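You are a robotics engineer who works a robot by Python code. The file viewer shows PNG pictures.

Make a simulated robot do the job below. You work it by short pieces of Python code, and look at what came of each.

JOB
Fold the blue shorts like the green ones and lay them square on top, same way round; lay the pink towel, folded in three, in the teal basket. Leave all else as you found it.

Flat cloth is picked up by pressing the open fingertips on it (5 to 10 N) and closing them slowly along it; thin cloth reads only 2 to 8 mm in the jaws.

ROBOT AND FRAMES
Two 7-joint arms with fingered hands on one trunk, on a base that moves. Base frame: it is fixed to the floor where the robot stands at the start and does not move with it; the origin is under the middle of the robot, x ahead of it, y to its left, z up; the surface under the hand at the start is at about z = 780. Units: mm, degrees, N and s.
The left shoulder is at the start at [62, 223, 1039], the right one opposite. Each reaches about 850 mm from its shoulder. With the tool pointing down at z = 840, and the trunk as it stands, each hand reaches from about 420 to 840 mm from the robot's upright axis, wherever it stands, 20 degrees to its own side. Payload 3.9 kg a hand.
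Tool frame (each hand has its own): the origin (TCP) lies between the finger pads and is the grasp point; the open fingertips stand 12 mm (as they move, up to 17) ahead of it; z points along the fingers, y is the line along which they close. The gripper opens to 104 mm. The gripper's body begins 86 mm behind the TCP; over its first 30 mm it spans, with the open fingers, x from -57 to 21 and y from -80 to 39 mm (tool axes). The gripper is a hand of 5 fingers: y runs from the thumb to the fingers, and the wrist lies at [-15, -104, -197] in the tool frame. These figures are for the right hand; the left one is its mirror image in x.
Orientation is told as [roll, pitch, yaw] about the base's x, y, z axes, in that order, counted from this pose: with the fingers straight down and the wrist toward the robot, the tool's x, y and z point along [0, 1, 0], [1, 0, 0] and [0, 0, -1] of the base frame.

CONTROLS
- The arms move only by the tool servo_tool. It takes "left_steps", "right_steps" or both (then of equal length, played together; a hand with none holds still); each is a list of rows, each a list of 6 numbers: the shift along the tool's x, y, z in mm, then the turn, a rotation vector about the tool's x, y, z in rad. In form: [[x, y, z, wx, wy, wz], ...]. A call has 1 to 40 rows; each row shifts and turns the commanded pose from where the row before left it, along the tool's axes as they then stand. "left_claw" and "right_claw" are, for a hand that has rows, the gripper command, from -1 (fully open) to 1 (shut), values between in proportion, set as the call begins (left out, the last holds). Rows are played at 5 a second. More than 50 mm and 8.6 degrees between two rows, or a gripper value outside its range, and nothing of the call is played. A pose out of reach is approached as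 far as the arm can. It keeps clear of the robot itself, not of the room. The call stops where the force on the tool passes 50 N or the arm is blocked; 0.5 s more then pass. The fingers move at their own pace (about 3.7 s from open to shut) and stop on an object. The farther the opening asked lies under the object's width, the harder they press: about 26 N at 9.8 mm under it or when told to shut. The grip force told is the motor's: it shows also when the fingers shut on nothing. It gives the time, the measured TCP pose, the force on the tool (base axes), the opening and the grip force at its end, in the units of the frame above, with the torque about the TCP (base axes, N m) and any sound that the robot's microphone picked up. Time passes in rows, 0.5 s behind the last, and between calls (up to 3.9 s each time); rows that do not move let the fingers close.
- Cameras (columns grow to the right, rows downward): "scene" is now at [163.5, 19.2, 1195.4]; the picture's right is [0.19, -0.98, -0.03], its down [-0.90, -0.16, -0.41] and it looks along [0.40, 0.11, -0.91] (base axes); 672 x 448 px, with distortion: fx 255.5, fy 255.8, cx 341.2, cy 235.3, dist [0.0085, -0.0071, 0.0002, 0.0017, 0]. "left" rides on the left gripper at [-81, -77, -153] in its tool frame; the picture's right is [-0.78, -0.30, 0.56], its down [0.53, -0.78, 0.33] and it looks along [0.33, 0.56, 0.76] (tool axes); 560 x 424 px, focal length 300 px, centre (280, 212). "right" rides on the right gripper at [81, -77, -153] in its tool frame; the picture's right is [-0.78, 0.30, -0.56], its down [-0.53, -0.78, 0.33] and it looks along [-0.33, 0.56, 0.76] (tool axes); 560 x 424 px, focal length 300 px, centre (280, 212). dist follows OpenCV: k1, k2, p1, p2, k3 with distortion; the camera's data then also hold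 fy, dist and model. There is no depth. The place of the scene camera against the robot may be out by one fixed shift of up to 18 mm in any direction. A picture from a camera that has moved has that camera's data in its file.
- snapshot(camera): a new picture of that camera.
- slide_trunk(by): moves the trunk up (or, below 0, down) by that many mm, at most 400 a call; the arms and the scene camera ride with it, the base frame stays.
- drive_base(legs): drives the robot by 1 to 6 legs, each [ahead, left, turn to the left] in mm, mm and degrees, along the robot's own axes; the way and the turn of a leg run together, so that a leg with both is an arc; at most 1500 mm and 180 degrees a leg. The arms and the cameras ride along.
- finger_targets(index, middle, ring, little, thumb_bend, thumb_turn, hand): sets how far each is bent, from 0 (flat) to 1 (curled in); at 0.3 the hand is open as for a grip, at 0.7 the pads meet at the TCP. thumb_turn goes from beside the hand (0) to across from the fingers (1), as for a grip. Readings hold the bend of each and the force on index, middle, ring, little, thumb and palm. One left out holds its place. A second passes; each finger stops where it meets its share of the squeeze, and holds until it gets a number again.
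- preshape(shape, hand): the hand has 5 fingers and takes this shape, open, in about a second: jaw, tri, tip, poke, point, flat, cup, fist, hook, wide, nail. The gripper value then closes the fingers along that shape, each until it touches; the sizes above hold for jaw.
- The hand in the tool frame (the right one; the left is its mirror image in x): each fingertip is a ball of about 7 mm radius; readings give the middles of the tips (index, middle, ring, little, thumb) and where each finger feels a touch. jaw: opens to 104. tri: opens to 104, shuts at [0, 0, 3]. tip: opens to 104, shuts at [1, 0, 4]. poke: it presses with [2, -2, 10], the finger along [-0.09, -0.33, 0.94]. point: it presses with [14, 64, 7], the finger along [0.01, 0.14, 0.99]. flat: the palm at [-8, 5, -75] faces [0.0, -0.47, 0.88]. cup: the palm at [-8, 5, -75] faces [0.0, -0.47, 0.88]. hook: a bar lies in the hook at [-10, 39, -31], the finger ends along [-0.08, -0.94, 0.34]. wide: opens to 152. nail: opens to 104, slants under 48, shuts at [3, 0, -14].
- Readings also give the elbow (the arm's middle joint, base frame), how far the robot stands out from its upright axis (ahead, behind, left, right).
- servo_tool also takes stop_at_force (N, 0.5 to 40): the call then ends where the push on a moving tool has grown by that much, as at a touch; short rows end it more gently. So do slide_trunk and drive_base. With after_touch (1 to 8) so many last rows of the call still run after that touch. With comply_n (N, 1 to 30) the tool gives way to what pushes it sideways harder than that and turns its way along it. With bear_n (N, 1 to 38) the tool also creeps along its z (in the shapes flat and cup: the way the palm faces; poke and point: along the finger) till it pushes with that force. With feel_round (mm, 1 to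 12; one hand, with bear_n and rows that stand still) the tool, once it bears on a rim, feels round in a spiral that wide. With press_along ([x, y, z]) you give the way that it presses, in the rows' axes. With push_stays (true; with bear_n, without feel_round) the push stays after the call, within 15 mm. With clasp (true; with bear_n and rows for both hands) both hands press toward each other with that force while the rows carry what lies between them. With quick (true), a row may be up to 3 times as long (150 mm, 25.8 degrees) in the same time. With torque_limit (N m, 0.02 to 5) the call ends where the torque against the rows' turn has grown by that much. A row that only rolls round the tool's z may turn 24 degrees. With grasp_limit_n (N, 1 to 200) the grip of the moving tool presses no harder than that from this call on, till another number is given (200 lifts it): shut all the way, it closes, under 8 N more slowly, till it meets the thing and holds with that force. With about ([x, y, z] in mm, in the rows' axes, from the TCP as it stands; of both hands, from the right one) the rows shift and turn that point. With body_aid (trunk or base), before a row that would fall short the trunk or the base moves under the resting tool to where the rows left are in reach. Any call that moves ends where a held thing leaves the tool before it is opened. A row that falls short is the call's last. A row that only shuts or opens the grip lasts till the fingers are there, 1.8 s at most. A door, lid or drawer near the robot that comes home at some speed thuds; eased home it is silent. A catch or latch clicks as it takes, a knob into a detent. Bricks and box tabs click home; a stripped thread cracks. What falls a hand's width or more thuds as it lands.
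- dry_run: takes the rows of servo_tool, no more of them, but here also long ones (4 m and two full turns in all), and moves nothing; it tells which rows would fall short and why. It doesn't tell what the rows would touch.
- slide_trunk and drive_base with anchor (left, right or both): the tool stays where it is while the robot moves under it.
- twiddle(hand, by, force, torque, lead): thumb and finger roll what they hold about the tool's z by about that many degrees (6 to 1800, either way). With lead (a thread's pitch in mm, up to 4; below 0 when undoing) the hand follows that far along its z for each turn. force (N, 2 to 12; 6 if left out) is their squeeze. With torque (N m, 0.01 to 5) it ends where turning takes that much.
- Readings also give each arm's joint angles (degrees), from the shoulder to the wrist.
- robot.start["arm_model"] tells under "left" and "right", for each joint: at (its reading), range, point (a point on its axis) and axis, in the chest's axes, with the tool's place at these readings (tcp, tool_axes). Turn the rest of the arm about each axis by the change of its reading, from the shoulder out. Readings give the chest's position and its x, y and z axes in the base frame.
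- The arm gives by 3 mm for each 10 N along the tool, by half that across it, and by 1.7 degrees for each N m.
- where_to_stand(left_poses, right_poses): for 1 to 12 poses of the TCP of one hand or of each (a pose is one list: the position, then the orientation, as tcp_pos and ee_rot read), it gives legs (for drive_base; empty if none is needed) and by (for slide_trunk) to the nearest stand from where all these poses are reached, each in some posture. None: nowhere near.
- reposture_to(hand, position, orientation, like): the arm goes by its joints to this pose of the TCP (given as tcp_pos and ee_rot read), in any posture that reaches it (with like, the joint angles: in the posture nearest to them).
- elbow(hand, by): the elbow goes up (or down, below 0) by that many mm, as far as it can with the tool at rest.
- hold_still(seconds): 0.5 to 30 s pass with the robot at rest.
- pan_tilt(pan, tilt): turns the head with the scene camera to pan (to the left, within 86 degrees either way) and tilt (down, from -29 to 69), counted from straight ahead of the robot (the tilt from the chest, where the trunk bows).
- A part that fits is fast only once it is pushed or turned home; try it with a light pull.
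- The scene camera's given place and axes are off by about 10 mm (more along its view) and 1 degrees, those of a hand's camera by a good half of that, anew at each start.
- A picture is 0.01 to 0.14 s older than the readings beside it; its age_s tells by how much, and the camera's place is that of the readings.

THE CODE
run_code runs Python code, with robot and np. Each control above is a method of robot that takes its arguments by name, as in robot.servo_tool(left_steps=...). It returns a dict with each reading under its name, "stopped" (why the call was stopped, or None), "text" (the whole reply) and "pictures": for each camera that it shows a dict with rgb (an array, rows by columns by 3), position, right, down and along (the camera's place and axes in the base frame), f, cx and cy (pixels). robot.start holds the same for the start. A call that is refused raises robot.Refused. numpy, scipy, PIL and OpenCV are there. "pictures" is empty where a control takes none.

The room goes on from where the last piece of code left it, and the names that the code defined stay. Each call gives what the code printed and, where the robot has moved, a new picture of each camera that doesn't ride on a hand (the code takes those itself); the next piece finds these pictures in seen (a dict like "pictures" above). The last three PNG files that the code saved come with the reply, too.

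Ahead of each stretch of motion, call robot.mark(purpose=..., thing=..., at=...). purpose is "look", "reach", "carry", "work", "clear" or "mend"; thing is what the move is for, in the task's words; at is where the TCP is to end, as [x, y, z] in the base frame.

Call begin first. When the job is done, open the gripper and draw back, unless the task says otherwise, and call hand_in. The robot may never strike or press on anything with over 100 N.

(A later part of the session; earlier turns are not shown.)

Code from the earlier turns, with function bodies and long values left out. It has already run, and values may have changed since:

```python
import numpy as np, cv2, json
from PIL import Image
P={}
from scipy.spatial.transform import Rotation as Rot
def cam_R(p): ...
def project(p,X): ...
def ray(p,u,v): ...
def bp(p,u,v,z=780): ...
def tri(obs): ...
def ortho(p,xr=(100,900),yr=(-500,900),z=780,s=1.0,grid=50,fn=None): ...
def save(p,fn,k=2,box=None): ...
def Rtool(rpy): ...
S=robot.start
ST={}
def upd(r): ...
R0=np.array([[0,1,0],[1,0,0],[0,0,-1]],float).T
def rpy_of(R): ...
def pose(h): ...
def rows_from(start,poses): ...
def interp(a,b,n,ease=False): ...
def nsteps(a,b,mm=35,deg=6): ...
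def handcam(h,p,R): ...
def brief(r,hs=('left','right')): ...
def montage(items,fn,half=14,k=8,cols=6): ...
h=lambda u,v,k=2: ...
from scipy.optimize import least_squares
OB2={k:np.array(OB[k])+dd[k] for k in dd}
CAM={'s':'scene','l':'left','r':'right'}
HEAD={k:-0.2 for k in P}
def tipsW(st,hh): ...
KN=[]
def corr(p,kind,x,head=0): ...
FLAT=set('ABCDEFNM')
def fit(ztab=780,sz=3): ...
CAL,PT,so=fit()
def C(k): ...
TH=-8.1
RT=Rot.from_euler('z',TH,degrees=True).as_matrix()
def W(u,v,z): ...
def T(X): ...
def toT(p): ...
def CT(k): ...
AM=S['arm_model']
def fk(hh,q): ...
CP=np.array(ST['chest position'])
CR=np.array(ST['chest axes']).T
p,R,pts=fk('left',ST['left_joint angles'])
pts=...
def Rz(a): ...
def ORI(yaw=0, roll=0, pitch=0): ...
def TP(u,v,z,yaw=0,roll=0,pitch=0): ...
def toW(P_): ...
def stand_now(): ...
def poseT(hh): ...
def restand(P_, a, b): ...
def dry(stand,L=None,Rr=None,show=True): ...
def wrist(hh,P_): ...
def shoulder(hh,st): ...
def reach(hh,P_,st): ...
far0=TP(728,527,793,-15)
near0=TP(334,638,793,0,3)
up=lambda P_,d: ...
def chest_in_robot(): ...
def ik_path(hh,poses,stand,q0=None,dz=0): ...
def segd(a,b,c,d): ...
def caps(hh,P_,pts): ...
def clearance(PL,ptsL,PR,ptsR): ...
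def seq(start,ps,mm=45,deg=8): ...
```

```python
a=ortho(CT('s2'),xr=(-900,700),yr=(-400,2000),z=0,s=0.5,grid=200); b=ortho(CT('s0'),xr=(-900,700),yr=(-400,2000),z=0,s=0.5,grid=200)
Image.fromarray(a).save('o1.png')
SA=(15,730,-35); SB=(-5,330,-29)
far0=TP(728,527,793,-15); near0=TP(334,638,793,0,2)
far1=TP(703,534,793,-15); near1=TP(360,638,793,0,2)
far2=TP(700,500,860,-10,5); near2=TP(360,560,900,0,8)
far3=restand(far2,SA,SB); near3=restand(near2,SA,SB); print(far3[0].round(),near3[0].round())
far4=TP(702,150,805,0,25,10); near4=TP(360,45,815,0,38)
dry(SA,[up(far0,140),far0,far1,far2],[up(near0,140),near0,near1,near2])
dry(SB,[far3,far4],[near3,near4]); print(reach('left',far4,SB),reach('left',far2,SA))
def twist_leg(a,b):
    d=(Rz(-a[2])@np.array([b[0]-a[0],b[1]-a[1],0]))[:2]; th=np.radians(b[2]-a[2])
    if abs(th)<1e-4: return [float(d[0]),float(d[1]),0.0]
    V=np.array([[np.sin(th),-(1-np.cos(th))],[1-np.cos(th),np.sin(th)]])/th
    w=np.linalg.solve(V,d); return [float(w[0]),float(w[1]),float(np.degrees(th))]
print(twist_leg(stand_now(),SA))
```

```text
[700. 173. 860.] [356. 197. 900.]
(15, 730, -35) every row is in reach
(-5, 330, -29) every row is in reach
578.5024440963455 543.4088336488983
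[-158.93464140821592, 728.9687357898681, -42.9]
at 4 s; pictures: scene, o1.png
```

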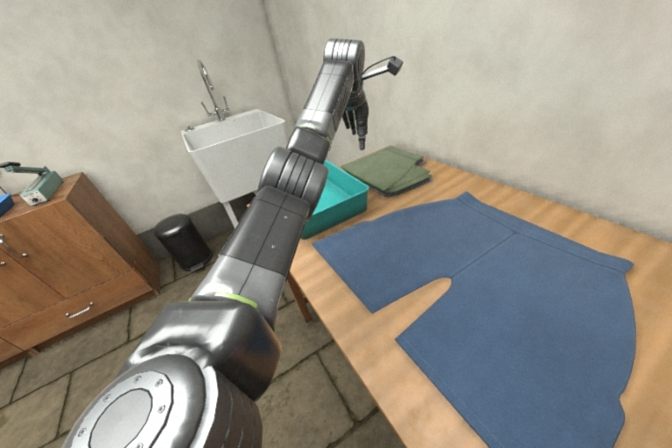

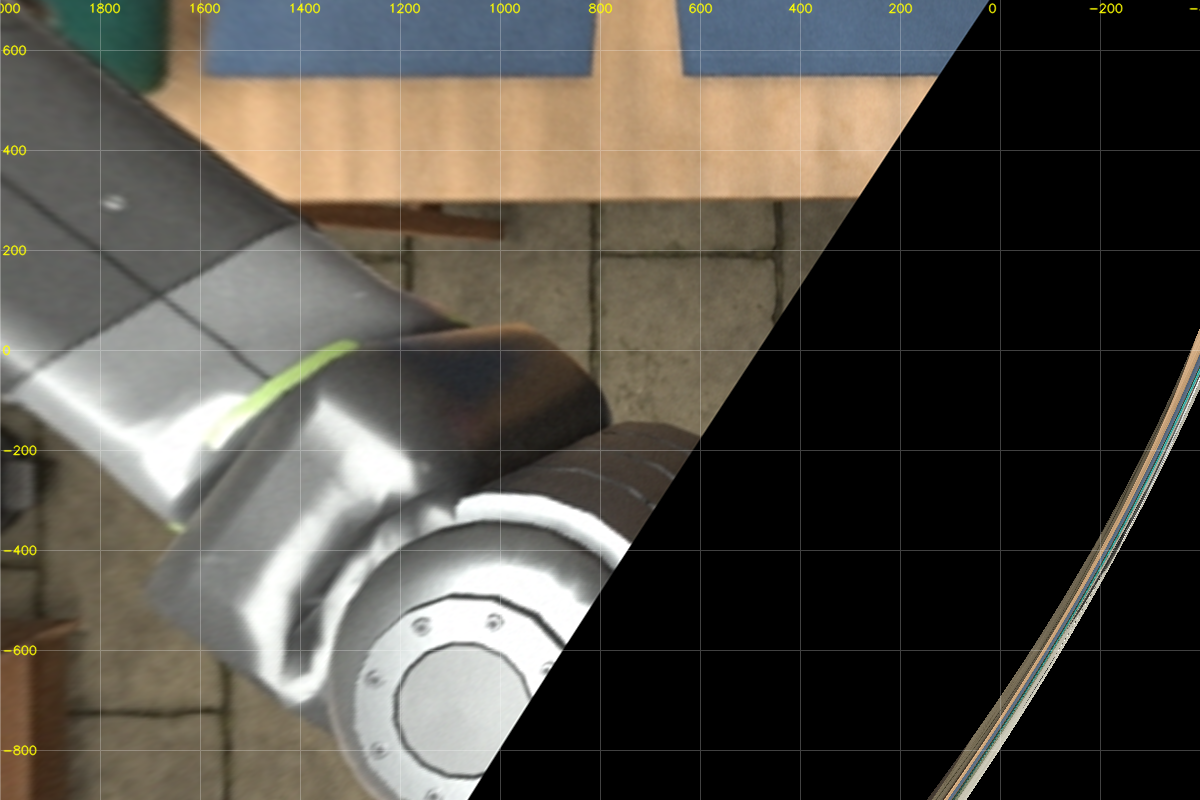

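```python
from scipy.interpolate import PchipInterpolator
def path(start,wps,n=None,mm=35,deg=6,ts=None,ease=0.5):
    ps=[start]+list(wps)
    d=[max(np.linalg.norm(b[0]-a[0])/mm,np.degrees(Rot.from_matrix(a[1].T@b[1]).magnitude())/deg,1e-3) for a,b in zip(ps,ps[1:])]
    s=np.r_[0,np.cumsum(d)]; tot=s[-1]; s=s/tot if ts is None else np.array(ts,float)
    if n is None: return int(np.ceil(tot))
    ref=ps[len(ps)//2][1]
    Y=np.array([np.r_[p,Rot.from_matrix(ref.T@R).as_rotvec()] for p,R in ps]); f=PchipInterpolator(s,Y)
    t=np.arange(1,n+1)/n; t=(1-ease)*t+ease*(0.5-0.5*np.cos(np.pi*t))
    return [(y[:3],ref@Rot.from_rotvec(y[3:]).as_matrix()) for y in f(np.clip(t,0,1))]
def plan(L=None,Rr=None,n=None,mm=32,deg=5.5,ts=None,ease=0.5,hold=0):
    hs={k:v for k,v in(('left',L),('right',Rr)) if v is not None}
    if n is None: n=max(2,max(path(poseT(k),v,None,mm,deg) for k,v in hs.items()))
    return {k+'_steps':rows_from(poseT(k),path(poseT(k),v,n,mm,deg,ts,ease))+[[0.]*6]*hold for k,v in hs.items()}
def show(r=None,hs=('left','right')):
    if r is not None:
        print('t',r.get('time'),'stopped:',r.get('stopped'))
        known=('time','left_','right_','trunk','robot x','stands','chest','head')
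        for l in r['text'].split('\n'):
            if not l.startswith(known) and 'joints allow' not in l: print('>>',l)
    print('stand',np.round(stand_now(),1),'chest z',ST['chest position'][2])
    for hh in hs:
        p,R=poseT(hh); print(hh,p.round(1),rpy_of(R).round(1),'F',T(ST[hh+'_force']).round(1),'gap',ST[hh+'_finger_gap'],'grip',ST[hh+'_grasp_force'],'ff',ST[hh+'_finger forces'],'elb',T(ST[hh+'_elbow']).round(),'q',np.round(ST[hh+'_joint angles']))
def move(L=None,Rr=None,n=None,mm=32,deg=5.5,ts=None,ease=0.5,hold=0,check=True,**kw):
    st=plan(L,Rr,n,mm,deg,ts,ease,hold)
    if check:
        t=robot.dry_run(**st)['text']
        if 'fall short' in t: print('NOT MOVED:',t); return None
    r=upd(robot.servo_tool(**st,**kw)); show(r); return r
def mark(purpose,thing,P_): robot.mark(purpose=purpose,thing=thing,at=[float(x) for x in (RT@np.array(P_[0] if isinstance(P_,tuple) else P_,float)).round()])
def drive(b,**kw):
    r=upd(robot.drive_base(legs=[twist_leg(stand_now(),b)],**kw)); show(r); return r
STS={}
def snap(tag,cams='slr'):
    for c in cams:
        k=c+tag; P[k]=robot.snapshot(camera=CAM[c])['pictures'][CAM[c]]; HEAD[k]=ST['robot x, y, heading'][2]; STS[k]=dict(ST)
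now=stand_now()
mark('reach','blue shorts, left edge',up(near0,150))
r=move([restand(up(far0,150),SA,now)],[restand(up(near0,150),SA,now)],left_claw=0,right_claw=0)
print(ST['left_fingertips'],ST['right_fingertips'])
if r and not r['stopped']:
    r=drive(SA)
```

```text
t 7.9 stopped: None
stand [-0.9  1.4  7.9] chest z 1045.1
left [659.7 337.2 945.8] [-0.3 -0.4 28.3] F [ 0.   0.  -0.3] gap 51.8 grip 0.1 ff [0.0, 0.1, 0.0, 0.0, 0.1, 0.0] elb [315. 381. 980.] q [ 87.  22. -39.  69.  28. -98.  40.]
right [294.1 150.  944.4] [ 2.   0.1 42.9] F [-0.  -0.4 -0.1] gap 51.7 grip 0.0 ff [0.1, 0.0, 0.1, 0.0, 0.0, 0.1] elb [ 410. -182. 1122.] q [ 114.    6.  -78.  126. -108.   89.  -93.]
[[-6.2, 33.3, 3.8], [10.5, 32.9, 4.7], [26.8, 33.5, 0.0], [42.2, 34.5, -12.2], [0.4, -33.7, 3.1]] [[5.0, 32.7, 3.5], [-11.3, 32.4, 4.7], [-26.9, 34.2, -0.3], [-42.5, 36.0, -12.1], [-0.1, -33.9, 2.4]]
t 12.4 stopped: None
stand [ 12.2 726.  -34.7] chest z 1045.1
left [726.5 531.6 945.7] [ -0.3  -0.3 -14.4] F [-0.1 -0.2 -0.1] gap 51.8 grip 0.0 ff [0.0, 0.0, 0.0, 0.0, 0.0, 0.1] elb [503. 797. 980.] q [ 87.  22. -39.  69.  28. -98.  40.]
right [330.5 641.1 944.3] [1.9 0.1 0.3] F [-0.2 -0.2 -0.4] gap 51.7 grip 0.1 ff [0.0, 0.1, 0.0, 0.1, 0.1, 0.1] elb [ 190.  318. 1122.] q [ 115.    6.  -78.  126. -108.   89.  -93.]
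at 12 s; pictures: scene
```

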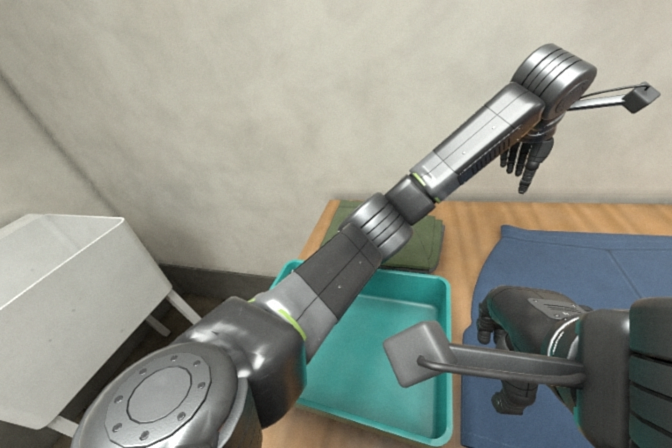

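```python
snap('3','s')
mark('look','blue shorts',poseT('right'))
upd(robot.pan_tilt(pan=5,tilt=52))
snap('4')
def ov(k,pts,xr,yr,z=783,s=2,fn=None):
    im=ortho(CT(k),xr,yr,z,s)
    for p in pts: cv2.circle(im,(int((yr[1]-p[1])*s),int((xr[1]-p[0])*s)),4,(255,0,0),-1)
    if fn: Image.fromarray(im).save(fn)
    return im
ref=[T(v) for v in PT.values()]
ov('s4',ref,(150,950),(-350,1050),s=1,fn='o1.png')
a=ov('l4',ref,(550,950),(350,900),s=1.5); b=ov('r4',ref,(200,600),(300,850),s=1.5)
Image.fromarray(np.vstack([a,b])).save('o2.png')
Image.fromarray(np.hstack([P['l4']['rgb'],P['r4']['rgb']])).save('h.png')
```

```text
at 14 s; pictures: scene, o1.png, o2.png, h.png
```

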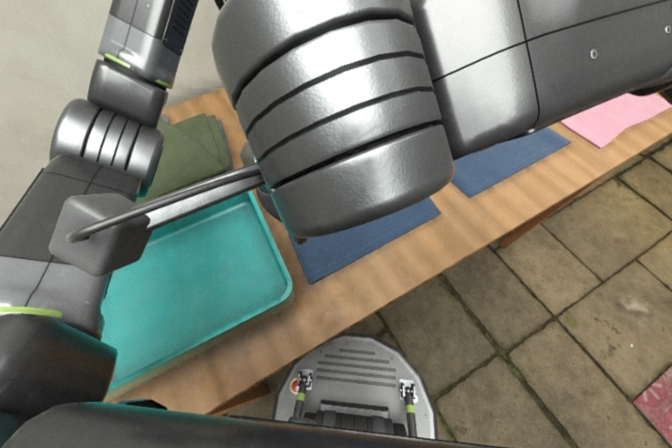

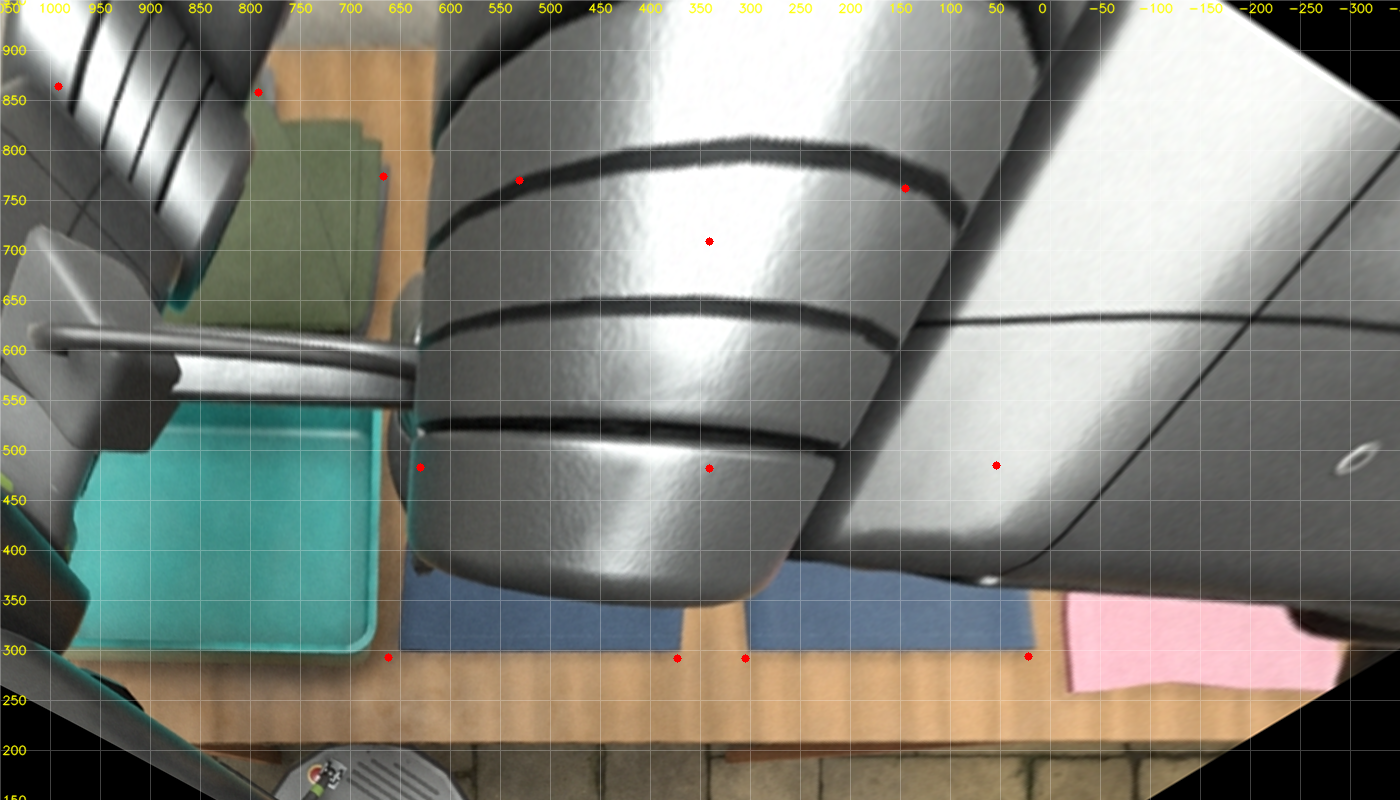

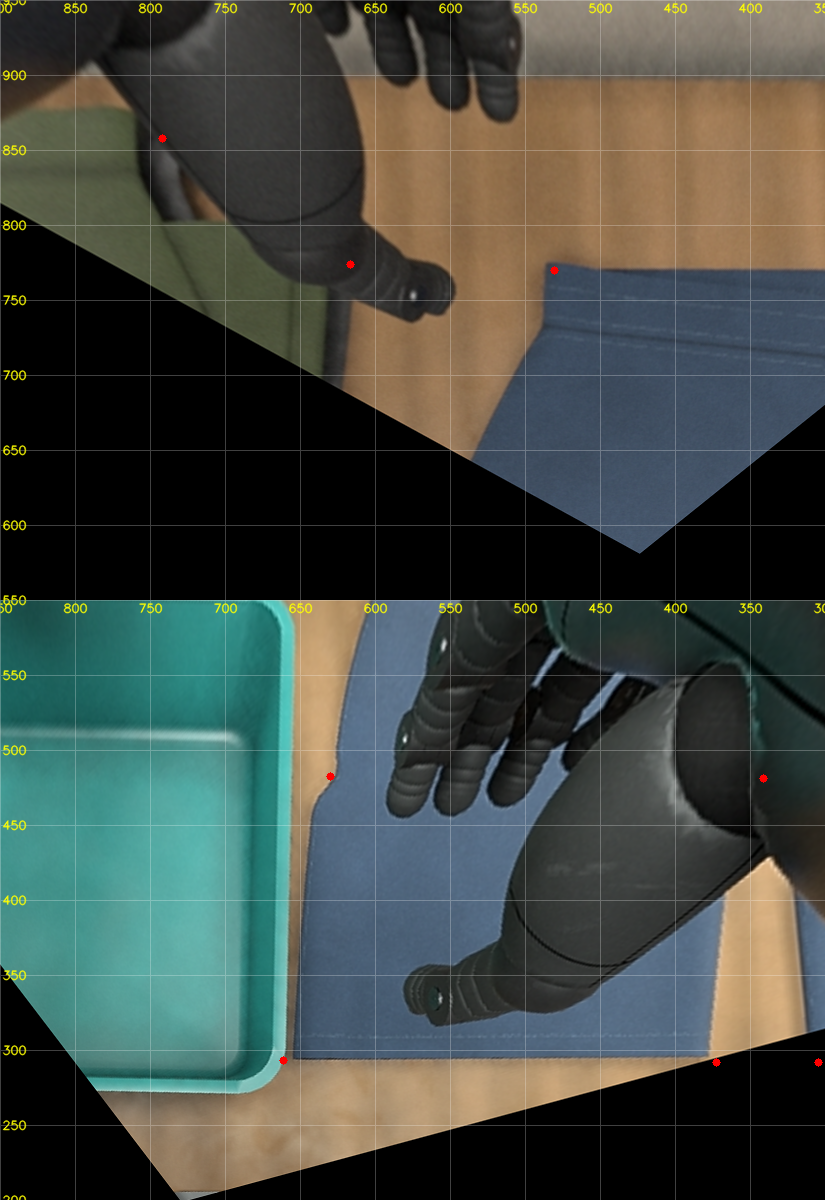

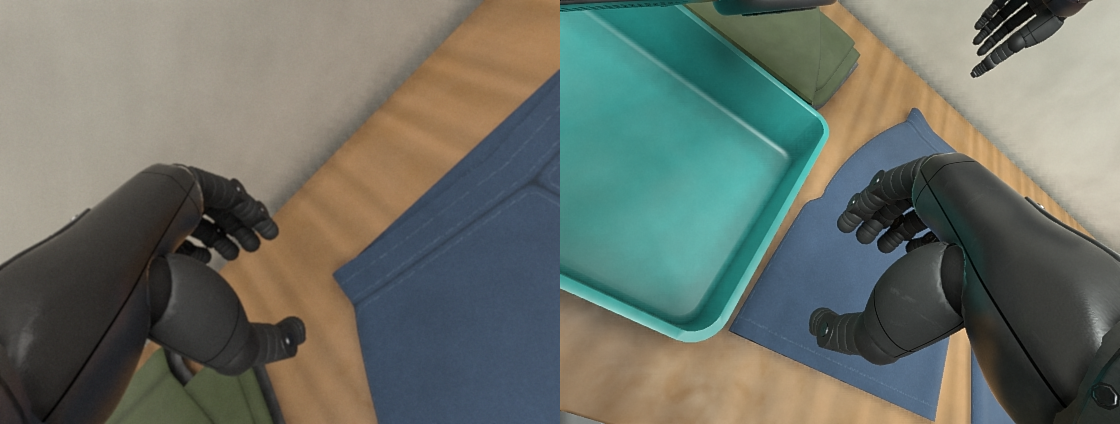

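```python
NEW={('r4','A'):(170,330),('r4','B'):(375,420),('r4','M'):(261,196),('r4','G'):(353,108),('l4','G'):(333,273),('l4','F'):(534,183),
('s4','A'):(310,285),('s4','B'):(440,214),('s4','C'):(470,197),('s4','D'):(570,142),('s3','G'):(502,224),('s3','F'):(605,250),('s3','M'):(474,281),('r4','gH'):(299,54),('s3','gH'):(444,222),('s4','gH'):(221,120)}
montage([(a+' '+b,P[a],*uv) for (a,b),uv in NEW.items()],'m.png')
```

```text
at 14 s; pictures: m.png
```

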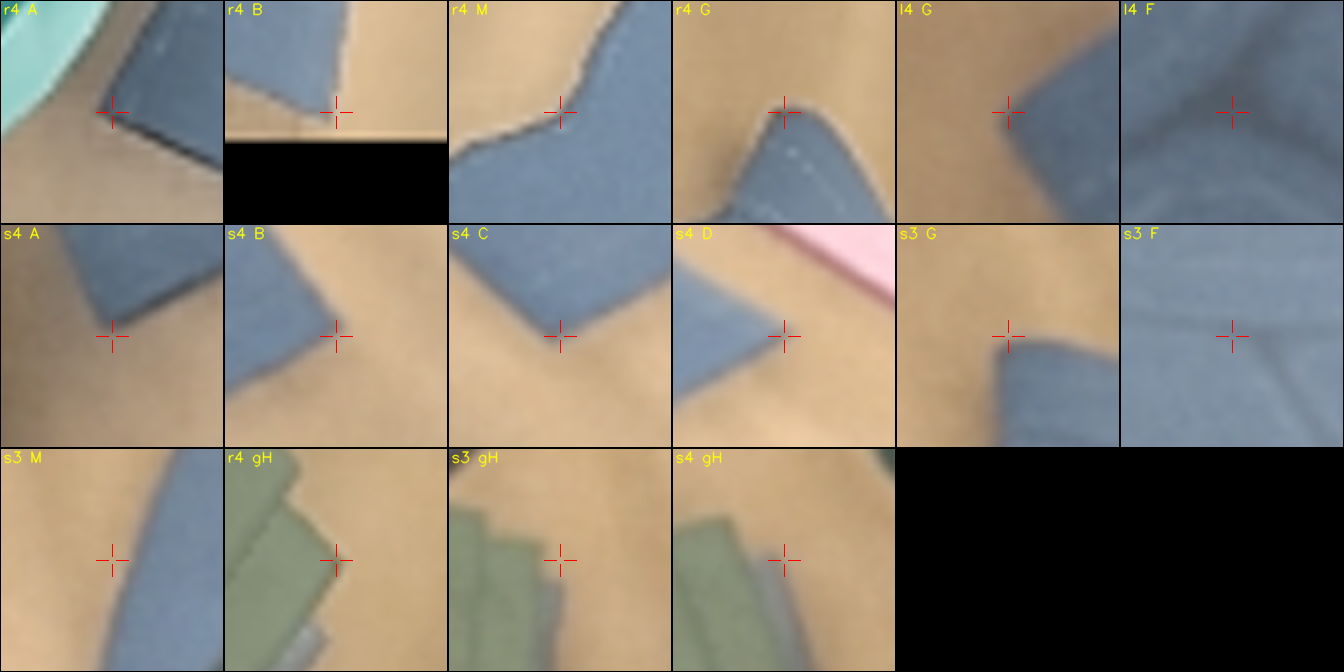

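```python
d2={('r4','A'):(-1.9,0),('r4','B'):(-.5,1.2),('r4','M'):(.7,.5),('r4','G'):(-1.4,-.6),('l4','G'):(-1.4,.7),('l4','F'):(-.9,-.9),('s4','A'):(-.5,-.6),('s4','B'):(.2,-.6),('s4','C'):(-.9,1.2),('s4','D'):(.5,.2),('s3','G'):(-1.6,1.1),('s3','F'):(2.5,-1),('r4','gH'):(-1.2,9.7),('s3','gH'):(.6,3.1),('s4','gH'):(-.5,-1.4)}
for k in d2: OB2[k]=np.array(NEW[k])+d2[k]
KN.append(('r4',tipsW(STS['r4'],'left')[4],np.array([415.,73.5]),1.5))
KN.append(('s3',tipsW(STS['s3'],'left')[4],np.array([523.5,189.5]),1.0))
def fit2(ztab=780,sz=3,sb=(5,5,.4)):
    names=sorted({b for a,b in OB2}); X0=[]
    for n in names:
        a=[a for a,b in OB2 if b==n][0]; X0+=list(bp(P[a],*OB2[(a,n)],785))
    bc=np.r_[ST['robot x, y, heading'][:2],0]
    def res(x):
        out=list(x[0:3]/[6,6,10])+list(x[3:6]/0.7)+list(x[6:9]/[4,4,6])+list(x[9:12]/0.45)+list(x[12:15]/[4,4,6])+list(x[15:18]/0.45)+list(x[18:21]/9)+[(x[21]-ztab)/sz]+list(x[22:25]/sb)
        Cc={k:corr(P[k],k[0],x,HEAD.get(k,0)) for k in {a for a,b in OB2}|{a for a,*_ in KN}}
        X=x[25:].reshape(-1,3)
        for (a,n),uv in OB2.items():
            Y=X[names.index(n)]
            if a[1] in '34': Y=bc+Rz(x[24])@(Y-bc)+[x[22],x[23],0]
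            out+=list((project(Cc[a],Y)-uv)/(0.7 if n not in 'HM' else 1.5))
        for a,Wp,uv,s in KN: out+=list((project(Cc[a],Wp)-uv)/s)
        for i,n in enumerate(names):
            if n in FLAT: out.append((X[i,2]-x[21]-2)/1.5)
        return np.array(out)
    so=least_squares(res,np.r_[np.zeros(21),ztab,0,0,0,X0],loss='soft_l1',f_scale=2)
    print('rms',np.sqrt(np.mean(so.fun**2)),'cost',so.cost); print(so.x[:25].round(2))
    return so.x[:21],{n:so.x[25+3*i:28+3*i] for i,n in enumerate(names)},so
for sb in [(.01,.01,.001),(5,5,.4)]:
    c_,p_,so=fit2(sb=np.array(sb))
    print({n:T(v).round().tolist() for n,v in p_.items()}); print(so.fun.round(1))
```

```text
rms 0.9677847754717283 cost 59.89288641342591
[  4.76  -4.58 -24.55   1.     0.9   -0.5    1.62  -7.91  -2.03   0.18  -0.62   0.31  -2.04  -0.11   2.64   0.48  -0.31  -0.1   -1.33  16.95 -11.48 781.89
   0.     0.     0.  ]
{'A': [293.0, 656.0, 787.0], 'B': [292.0, 374.0, 783.0], 'C': [291.0, 305.0, 784.0], 'D': [291.0, 21.0, 784.0], 'E': [480.0, 339.0, 784.0], 'F': [708.0, 339.0, 783.0], 'G': [771.0, 532.0, 794.0], 'H': [768.0, 143.0, 792.0], 'M': [482.0, 626.0, 784.0], 'N': [483.0, 52.0, 783.0], 'gH': [774.0, 663.0, 787.0], 'gW': [862.0, 792.0, 801.0], 'gWL': [868.0, 994.0, 796.0]}
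[ 0.8 -0.8 -2.5  1.4  1.3 -0.7  0.4 -2.  -0.3  0.4 -1.4  0.7 -0.5 -0.   0.4  1.1 -0.7 -0.2 -0.1  1.9 -1.3  0.6  0.   0.   0.   1.1  0.   0.5 -0.7  0.6 -1.1
  0.3 -0.8  0.4 -0.   0.2 -0.4 -1.3  0.5  0.5 -2.   0.3  0.   0.3 -1.4 -0.  -0.4  0.  -0.4  0.1 -0.9 -1.5  0.5 -0.   0.   0.   0.2 -0.7  0.3 -0.6  1.4 -0.5
  0.5  0.2 -0.2  0.9  0.8  0.3 -0.2  0.6  0.2  0.7 -1.4  1.6  0.6 -1.  -0.  -0.9  1.8 -0.6 -1.8 -0.3 -0.4  0.1 -0.7  0.1 -0.4 -0.6  0.6  0.2 -0.3 -0.1  0.1
 -1.1 -0.3  1.   0.8 -0.6 -2.6 -0.  -0.6  0.1  2.7  1.2  1.2  0.8  1.4  0.4  1.   0.2  0.6  0.3  3.7 -0.1 -0.  -1.  -0.3 -1.8  1.6 -0.1 -0.6  0.3 -0.5 -0.7
 -0.2 -0.4 -3.5  0.6  1.4 -0.6  1.  -0.8  0.6  0.3  0.5 -0.3 -0.5 -0.1  0.1  1.  -1.4  0.3 -1.4 -2.6  0.7  1.9 -0.5 -0.1  0.1 -0.  -0.3  0.1 -0.4]
rms 0.919668107547461 cost 54.752252484109526
[  1.83  -2.44 -21.8    1.     1.01  -0.4    1.73  -8.38  -1.59   0.33  -0.57   0.12  -1.94   0.17   3.17   0.34  -0.3    0.03   0.65  13.36  -8.57 782.13
   0.69  -2.11   0.29]
{'A': [292.0, 656.0, 787.0], 'B': [291.0, 374.0, 783.0], 'C': [290.0, 305.0, 784.0], 'D': [290.0, 22.0, 784.0], 'E': [479.0, 340.0, 784.0], 'F': [704.0, 339.0, 785.0], 'G': [768.0, 531.0, 795.0], 'H': [768.0, 144.0, 791.0], 'M': [481.0, 626.0, 784.0], 'N': [484.0, 53.0, 783.0], 'gH': [772.0, 663.0, 788.0], 'gW': [858.0, 790.0, 803.0], 'gWL': [864.0, 990.0, 798.0]}
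[ 0.3 -0.4 -2.2  1.4  1.4 -0.6  0.4 -2.1 -0.3  0.7 -1.3  0.3 -0.5  0.   0.5  0.8 -0.7  0.1  0.1  1.5 -1.   0.7  0.1 -0.4  0.7  1.2 -0.   0.3 -0.2  0.5 -0.8
 -0.   0.1  0.3  0.  -0.2  0.  -1.1  0.6  0.8 -2.   0.4 -0.1 -0.1 -1.3 -0.3 -0.3 -0.3 -0.5 -0.5 -0.5 -1.3  0.8  0.1  0.1  0.1  0.  -0.1  0.2 -0.6  1.4 -0.7
  0.4  0.1 -0.1  1.2  1.1  0.1 -0.1  0.7  0.3  0.9 -1.4  1.7  0.6 -0.4 -0.  -0.9  1.6 -0.6 -1.8 -0.3 -0.4  0.2 -0.7  0.1 -0.3 -0.6  0.5  0.2 -0.2  0.2 -0.2
 -1.2 -0.4  1.3  1.1 -1.  -1.9 -0.3 -0.8 -0.   2.7  1.2  0.8  0.6  0.5 -0.  -0.1  0.3  0.5  0.2  3.6 -0.2 -0.1 -1.3 -0.4 -2.2  1.7  0.3 -0.8  0.5 -0.7 -0.3
 -0.  -0.2 -3.2  1.   1.3 -0.3  0.9 -0.2  0.5  0.3  0.4 -0.2 -0.5 -0.1  0.3  0.8 -1.2  0.5 -0.8 -2.2  0.8  1.8 -0.7 -0.3 -0.  -0.2  0.5  0.1 -0.5]
at 14 s; pictures: none, as the robot has not moved
```

```python
CAL,PT,so=fit2(sb=np.array((.01,.01,.001)))
far0=TP(723,525,806,-18,0,1); near0=TP(340,634,806,0,0.5,1.5)
mark('reach','blue shorts, left waist and hem corners',far0)
r=upd(robot.elbow(hand='left',by=100)); show(r)
if ST['left_elbow'][2]>1050:
    r=move([far0],[near0],n=8,stop_at_force=None) if False else move([far0],[near0],n=8)
    snap('5')
    Image.fromarray(np.hstack([P['l5']['rgb'],P['r5']['rgb']])).resize((1680,636),Image.LANCZOS).save('h.png')
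```

```text
rms 0.9677847754717283 cost 59.89288641342591
[  4.76  -4.58 -24.55   1.     0.9   -0.5    1.62  -7.91  -2.03   0.18  -0.62   0.31  -2.04  -0.11   2.64   0.48  -0.31  -0.1   -1.33  16.95 -11.48 781.89
   0.     0.     0.  ]
t 15.7 stopped: None
stand [ 12.2 726.1 -34.7] chest z 1046.2
left [726.8 531.4 945.2] [ -0.3  -0.3 -14.3] F [ 0.1  0.2 -0.1] gap 51.8 grip 0.1 ff [0.0, 0.0, 0.1, 0.1, 0.0, 0.0] elb [ 514.  848. 1080.] q [108.  32. -84.  69.  61. -81.  57.]
right [330.6 640.7 944. ] [2.  0.1 0.3] F [-0.1 -0.2 -0.2] gap 51.7 grip 0.1 ff [0.0, 0.0, 0.1, 0.0, 0.1, 0.0] elb [ 190.  318. 1122.] q [ 114.    6.  -78.  126. -108.   89.  -93.]
t 17.8 stopped: None
stand [ 12.2 726.1 -34.7] chest z 1044.8
left [722.2 524.9 806.6] [ -0.1  -0.8 -18.1] F [-0.4 -0.1  0.2] gap 51.8 grip 0.0 ff [0.1, 0.0, 0.0, 0.0, 0.0, 0.1] elb [ 517.  857. 1018.] q [ 96.  34. -89.  73.  54. -68.  63.]
right [339.1 634.2 806.3] [ 0.7 -1.5 -0.1] F [ 0.3 -0.4  0. ] gap 51.7 grip 0.2 ff [0.0, 0.0, 0.1, 0.1, 0.0, 0.1] elb [ 203.  318. 1042.] q [ 102.    5.  -98.  128. -133.   83.  -85.]
at 18 s; pictures: scene, h.png
```

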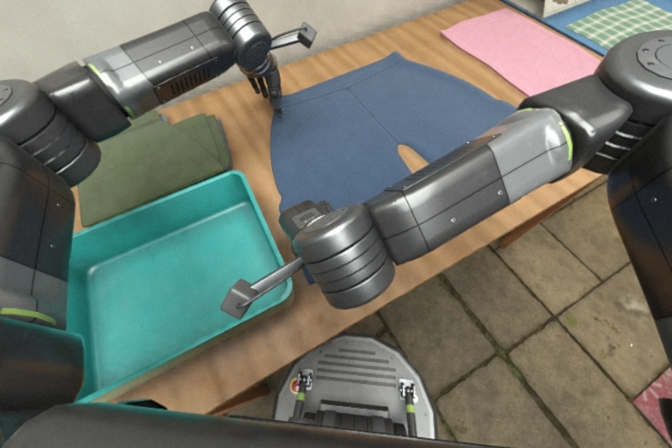

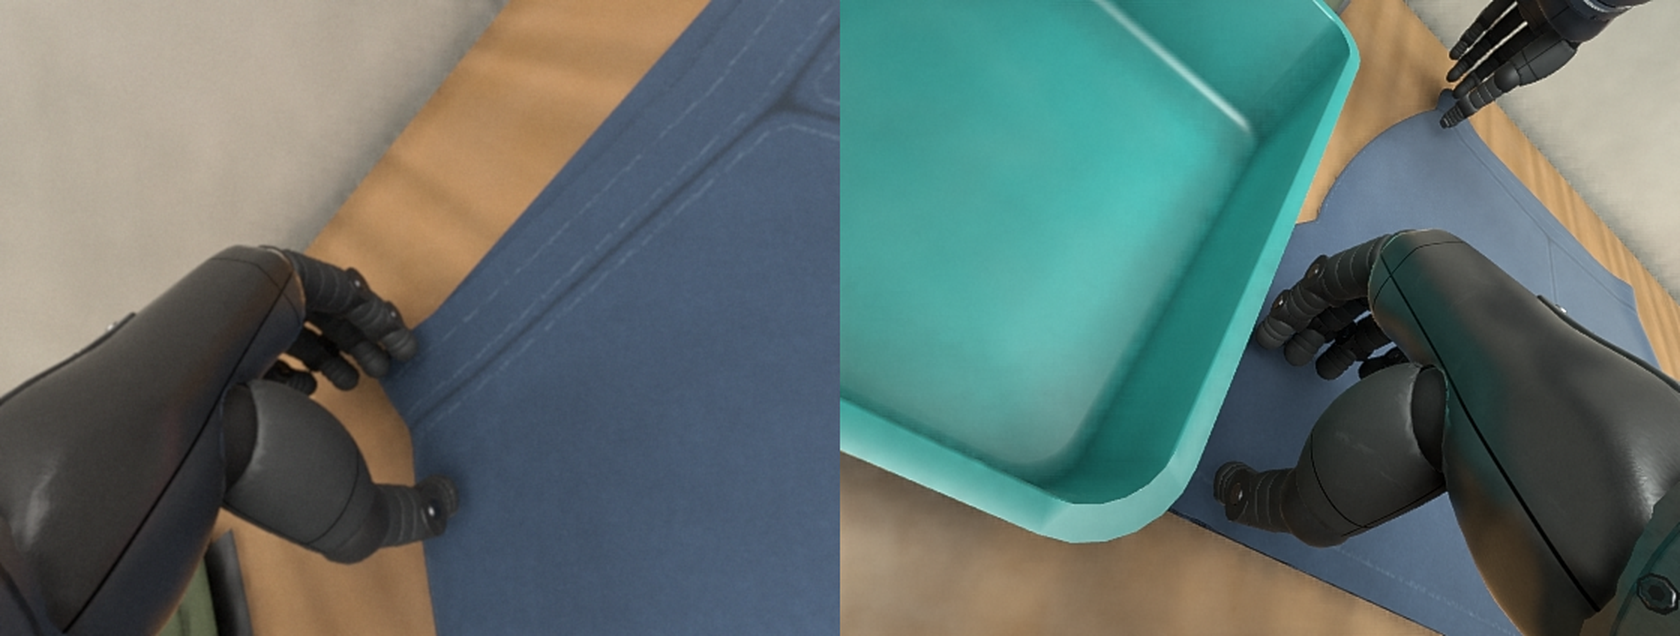

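```python
def hands(tag,fn='h.png',k=1.5):
    snap(tag)
    im=np.hstack([P['l'+tag]['rgb'],P['r'+tag]['rgb']]); im=(np.clip(im/255.,0,1)**0.8*255).astype(np.uint8)
    Image.fromarray(im).resize((int(1120*k),int(424*k)),Image.LANCZOS).save(fn)
Z=[[0.]*6]
mark('work','blue shorts, pinch the left corners',(723,525,794))
r=upd(robot.servo_tool(left_steps=Z*7,right_steps=Z*7,bear_n=7)); show(r)
print(ST['left_fingertips'],ST['right_fingertips'])
hands('6')
```

```text
Traceback (most recent call last):
  File "code19", line 7, in <module>
    mark('work','blue shorts, pinch the left corners',(723,525,794))
    ~~~~^^^^^^^^^^^^^^^^^^^^^^^^^^^^^^^^^^^^^^^^^^^^^^^^^^^^^^^^^^^^
  File "code14", line 31, in mark
    def mark(purpose,thing,P_): robot.mark(purpose=purpose,thing=thing,at=[float(x) for x in (RT@np.array(P_[0] if isinstance(P_,tuple) else P_,float)).round()])
                                                                                              ~~^~~~~~~~~~~~~~~~~~~~~~~~~~~~~~~~~~~~~~~~~~~~~~~~~~~~~~
ValueError: matmul: Input operand 1 does not have enough dimensions (has 0, gufunc core with signature (n?,k),(k,m?)->(n?,m?) requires 1)
at 18 s; pictures: none, as the robot has not moved
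```

```python
def mark(purpose,thing,P_):
    p=np.array(P_[0] if len(P_)==2 else P_,float)
    robot.mark(purpose=purpose,thing=thing,at=[float(x) for x in (RT@p).round()])
mark('work','blue shorts, pinch the left corners',(723,525,794))
r=upd(robot.servo_tool(left_steps=Z*7,right_steps=Z*7,bear_n=7)); show(r)
print(ST['left_fingertips'],ST['right_fingertips'])
hands('6')
```

```text
t 19.7 stopped: None
stand [ 12.2 726.1 -34.7] chest z 1045.0
left [723.1 524.6 793.5] [ -0.2  -1.  -18.1] F [0.2 1.1 8.1] gap 52.0 grip 0.2 ff [0.1, 0.0, 0.0, 0.1, 0.1, 0.1] elb [ 517.  855. 1010.] q [ 95.  34. -89.  72.  53. -66.  63.]
right [340.2 634.8 793.8] [ 0.6 -1.4  0. ] F [-0.5 -0.7  8.4] gap 51.7 grip 0.1 ff [0.0, 0.1, 0.1, 0.1, 0.1, 0.0] elb [ 204.  319. 1034.] q [ 100.    4. -100.  128. -135.   82.  -85.]
[[-6.2, 33.3, 3.8], [10.5, 32.9, 4.7], [26.8, 33.5, 0.0], [42.2, 34.5, -12.2], [0.4, -33.7, 3.1]] [[5.0, 32.7, 3.5], [-11.3, 32.4, 4.7], [-26.9, 34.2, -0.3], [-42.5, 36.0, -12.1], [-0.7, -33.7, 2.7]]
at 20 s; pictures: scene, h.png
```

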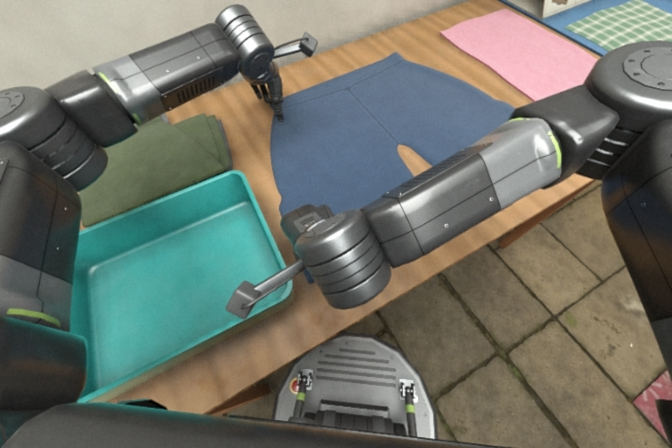

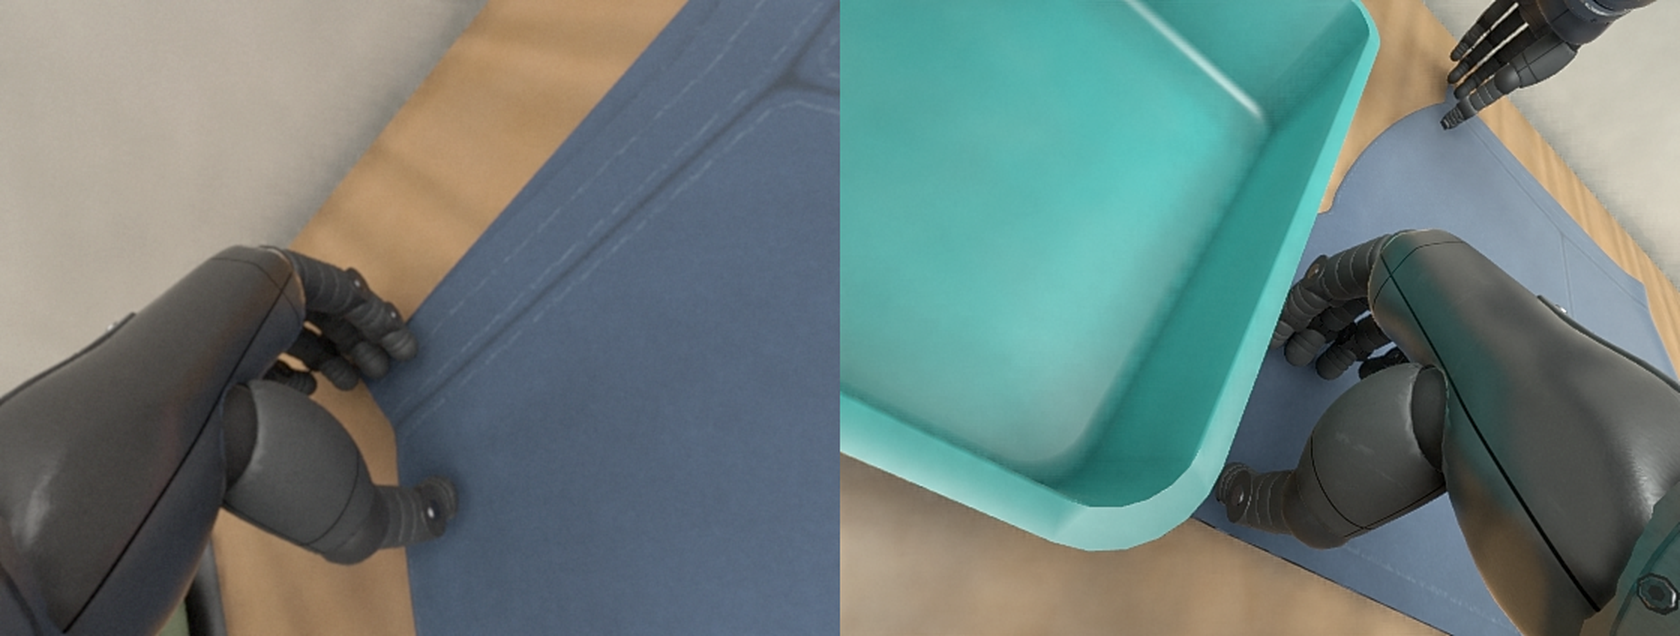

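```python
r=upd(robot.servo_tool(left_steps=[[0,-2.6,0,0,0,0]]*9+Z*4,right_steps=[[0,2.6,0,0,0,0]]*9+Z*4,left_claw=1,right_claw=1,bear_n=7)); show(r)
print(ST['left_fingertips'],ST['right_fingertips'])
hands('7')
```

```text
t 22.8 stopped: None
stand [ 12.2 726.1 -34.7] chest z 1044.8
left [701.4 530.8 794.8] [ -0.3  -1.1 -18.1] F [ 1.2 -0.3  6.8] gap 0.0 grip 26.5 ff [0.1, 0.1, 0.1, 0.0, 0.0, 0.0] elb [ 517.  871. 1010.] q [ 94.  37. -89.  80.  51. -69.  67.]
right [363.5 633.8 793.9] [ 0.5 -1.8 -0.1] F [-0.1 -0.3  7.7] gap 0.0 grip 26.0 ff [0.1, 0.1, 0.0, 0.0, 0.0, 0.0] elb [ 206.  321. 1035.] q [ 101.    4. -100.  123. -135.   80.  -88.]
[[-6.8, 6.2, 5.1], [11.5, 4.5, 4.0], [27.5, -0.2, 1.1], [41.7, 1.0, -12.1], [-1.0, -10.3, 4.6]] [[6.2, 1.9, 4.1], [-10.3, 3.2, 3.9], [-27.3, 0.7, 0.8], [-43.4, 1.1, -11.6], [2.1, -12.7, 2.4]]
at 23 s; pictures: scene, h.png
```

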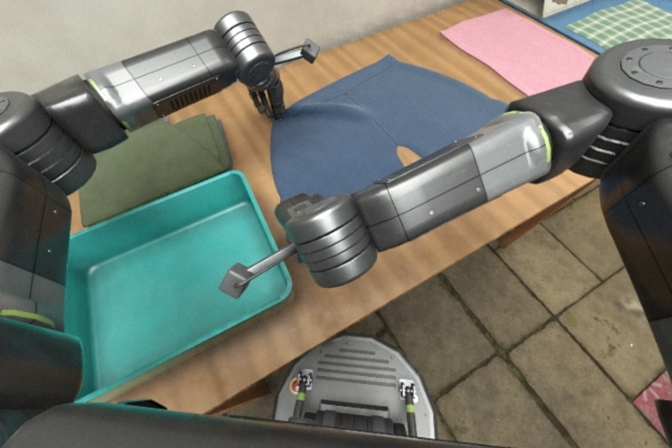

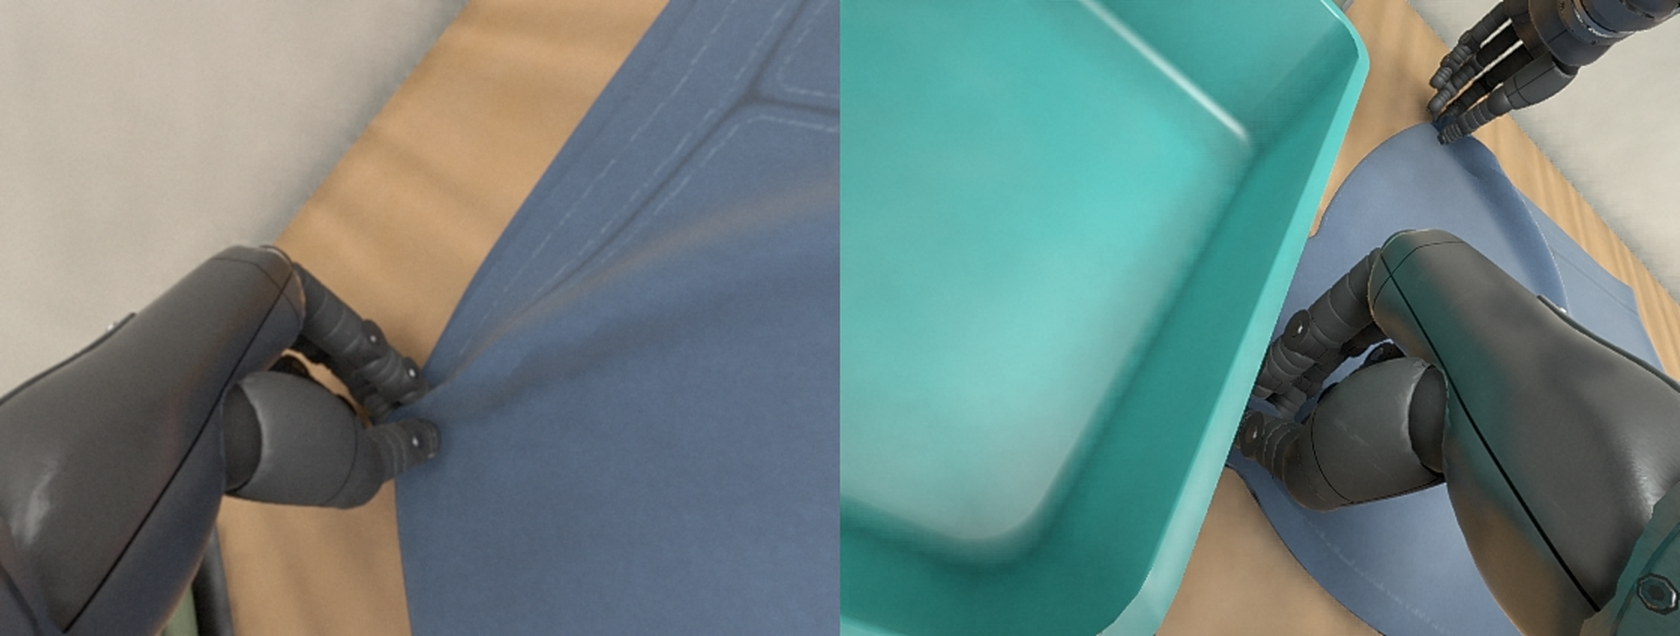

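```python
far2=TP(700,505,850,-14,3,1); near2=TP(362,585,875,0,5,1)
mark('work','blue shorts, fold the left half over the right',far2)
r=move([TP(701,529,812,-18,0,1),far2],[TP(363,628,820,0,1,1.5),near2],n=9,ts=[0,0.35,1])
hands('8')
```

```text
t 25.3 stopped: None
stand [ 12.2 726.1 -34.7] chest z 1044.7
left [699.2 505.5 845.1] [  2.9  -0.4 -14. ] F [-0.2  0.3 -0.2] gap 0.0 grip 25.6 ff [0.2, 0.0, 0.0, 0.1, 0.0, 0.0] elb [ 514.  829. 1034.] q [100.  30. -87.  74.  53. -79.  66.]
right [362.5 585.6 872.7] [ 4.9 -0.9  0.1] F [ 0.4 -0.2 -0.3] gap 0.0 grip 25.3 ff [0.0, 0.1, 0.0, 0.1, 0.0, 0.0] elb [ 155.  267. 1075.] q [ 107.   17.  -90.  127. -120.   76.  -98.]
at 25 s; pictures: scene, h.png
```

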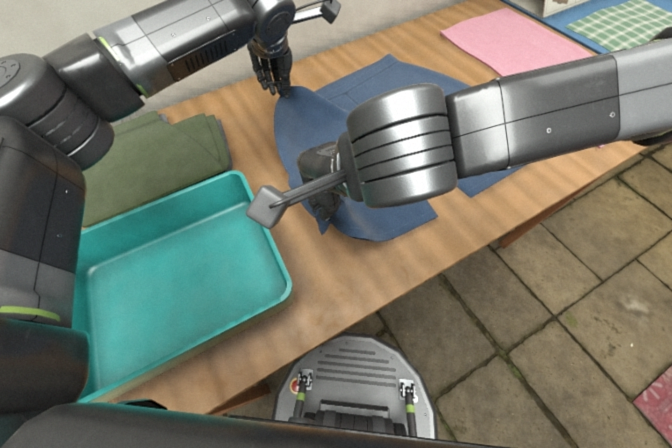

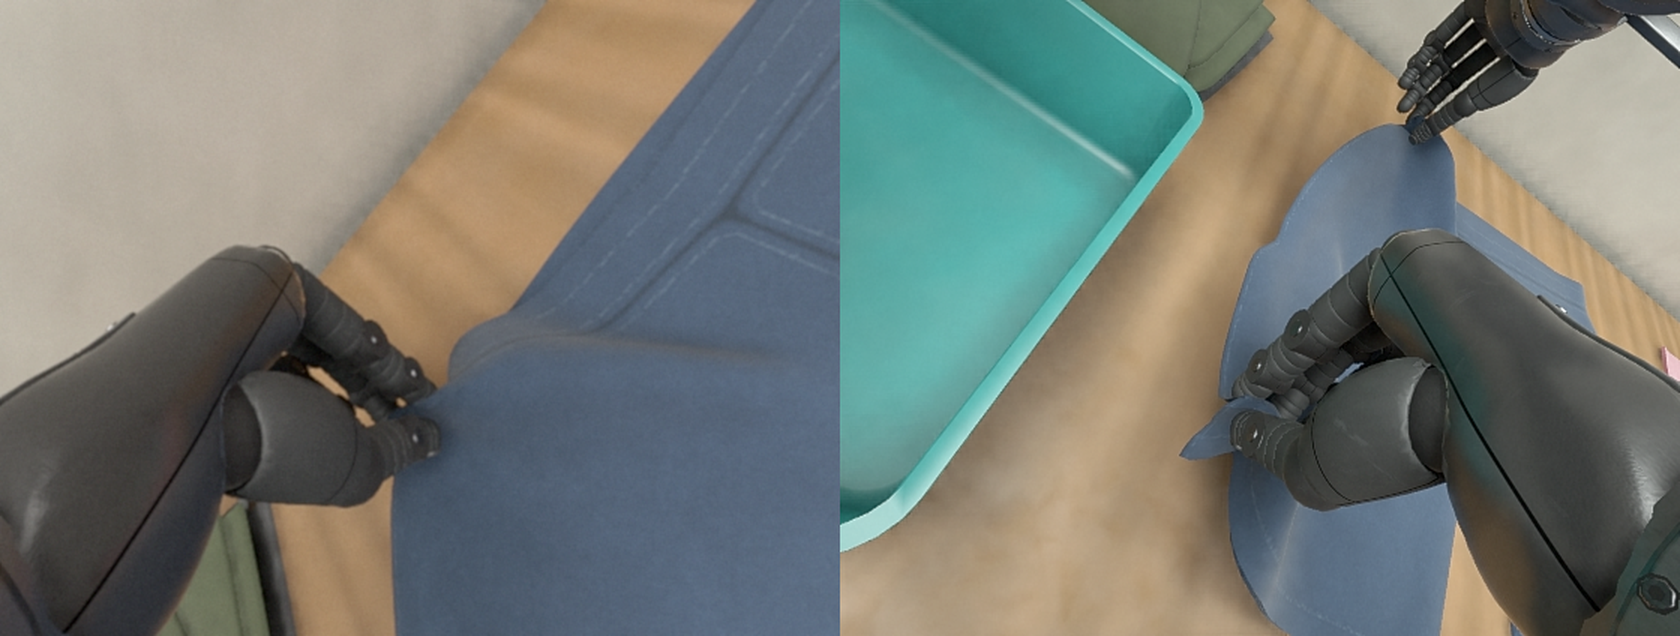

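```python
SB=(-5,355,-29)
far2=TP(700,497,875,-10,18,10); near2=TP(360,553,915,0,25,0)
now=stand_now(); far3=restand(far2,now,SB); near3=restand(near2,now,SB); print(far3[0].round(),near3[0].round())
dry(SB,[far3,TP(700,150,808,5,38,20)],[near3,TP(360,45,825,0,50)])
mark('work','blue shorts, fold the left half over the right',far3)
r=move([far2],[near2],n=5)
if r and not r['stopped']:
    snap('9')
    drive(SB)
    hands('10')
    Image.fromarray(np.hstack([P['l9']['rgb'],P['r9']['rgb']])).save('h9.png')
```

```text
[702. 195. 875.] [358. 217. 915.]
(-5, 355, -29) every row is in reach
t 26.8 stopped: None
stand [ 12.2 726.1 -34.7] chest z 1044.5
left [699.9 496.7 875.4] [ 18.1  -6.5 -12.4] F [-0.1 -0.  -0.3] gap 0.0 grip 25.6 ff [0.1, 0.0, 0.0, 0.0, 0.0, 0.0] elb [ 502.  775. 1061.] q [105.  20. -94.  67.  48. -89.  65.]
right [359.9 551.9 914.6] [25.  0.  0.] F [ 0.3 -0.8 -1.2] gap 0.0 grip 26.0 ff [0.1, 0.1, 0.0, 0.0, 0.0, 0.1] elb [  78.  213. 1046.] q [ 102.   34.  -80.  126. -106.   60. -109.]
t 29.3 stopped: None
stand [ -6.8 358.9 -28.9] chest z 1044.6
left [703.5 198.1 876. ] [18.  -6.6 -6.7] F [ 0.   0.5 -0.3] gap 0.0 grip 26.6 ff [0.0, 0.1, 0.1, 0.0, 0.0, 0.0] elb [ 479.  455. 1061.] q [105.  20. -94.  67.  48. -89.  65.]
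right [359.2 219.4 915.2] [24.9  0.   5.7] F [-0.1 -0.7 -0.6] gap 0.0 grip 25.9 ff [0.0, 0.1, 0.1, 0.1, 0.1, 0.0] elb [ 112. -147. 1047.] q [ 102.   34.  -80.  126. -106.   60. -109.]
at 29 s; pictures: scene, h.png, h9.png
```

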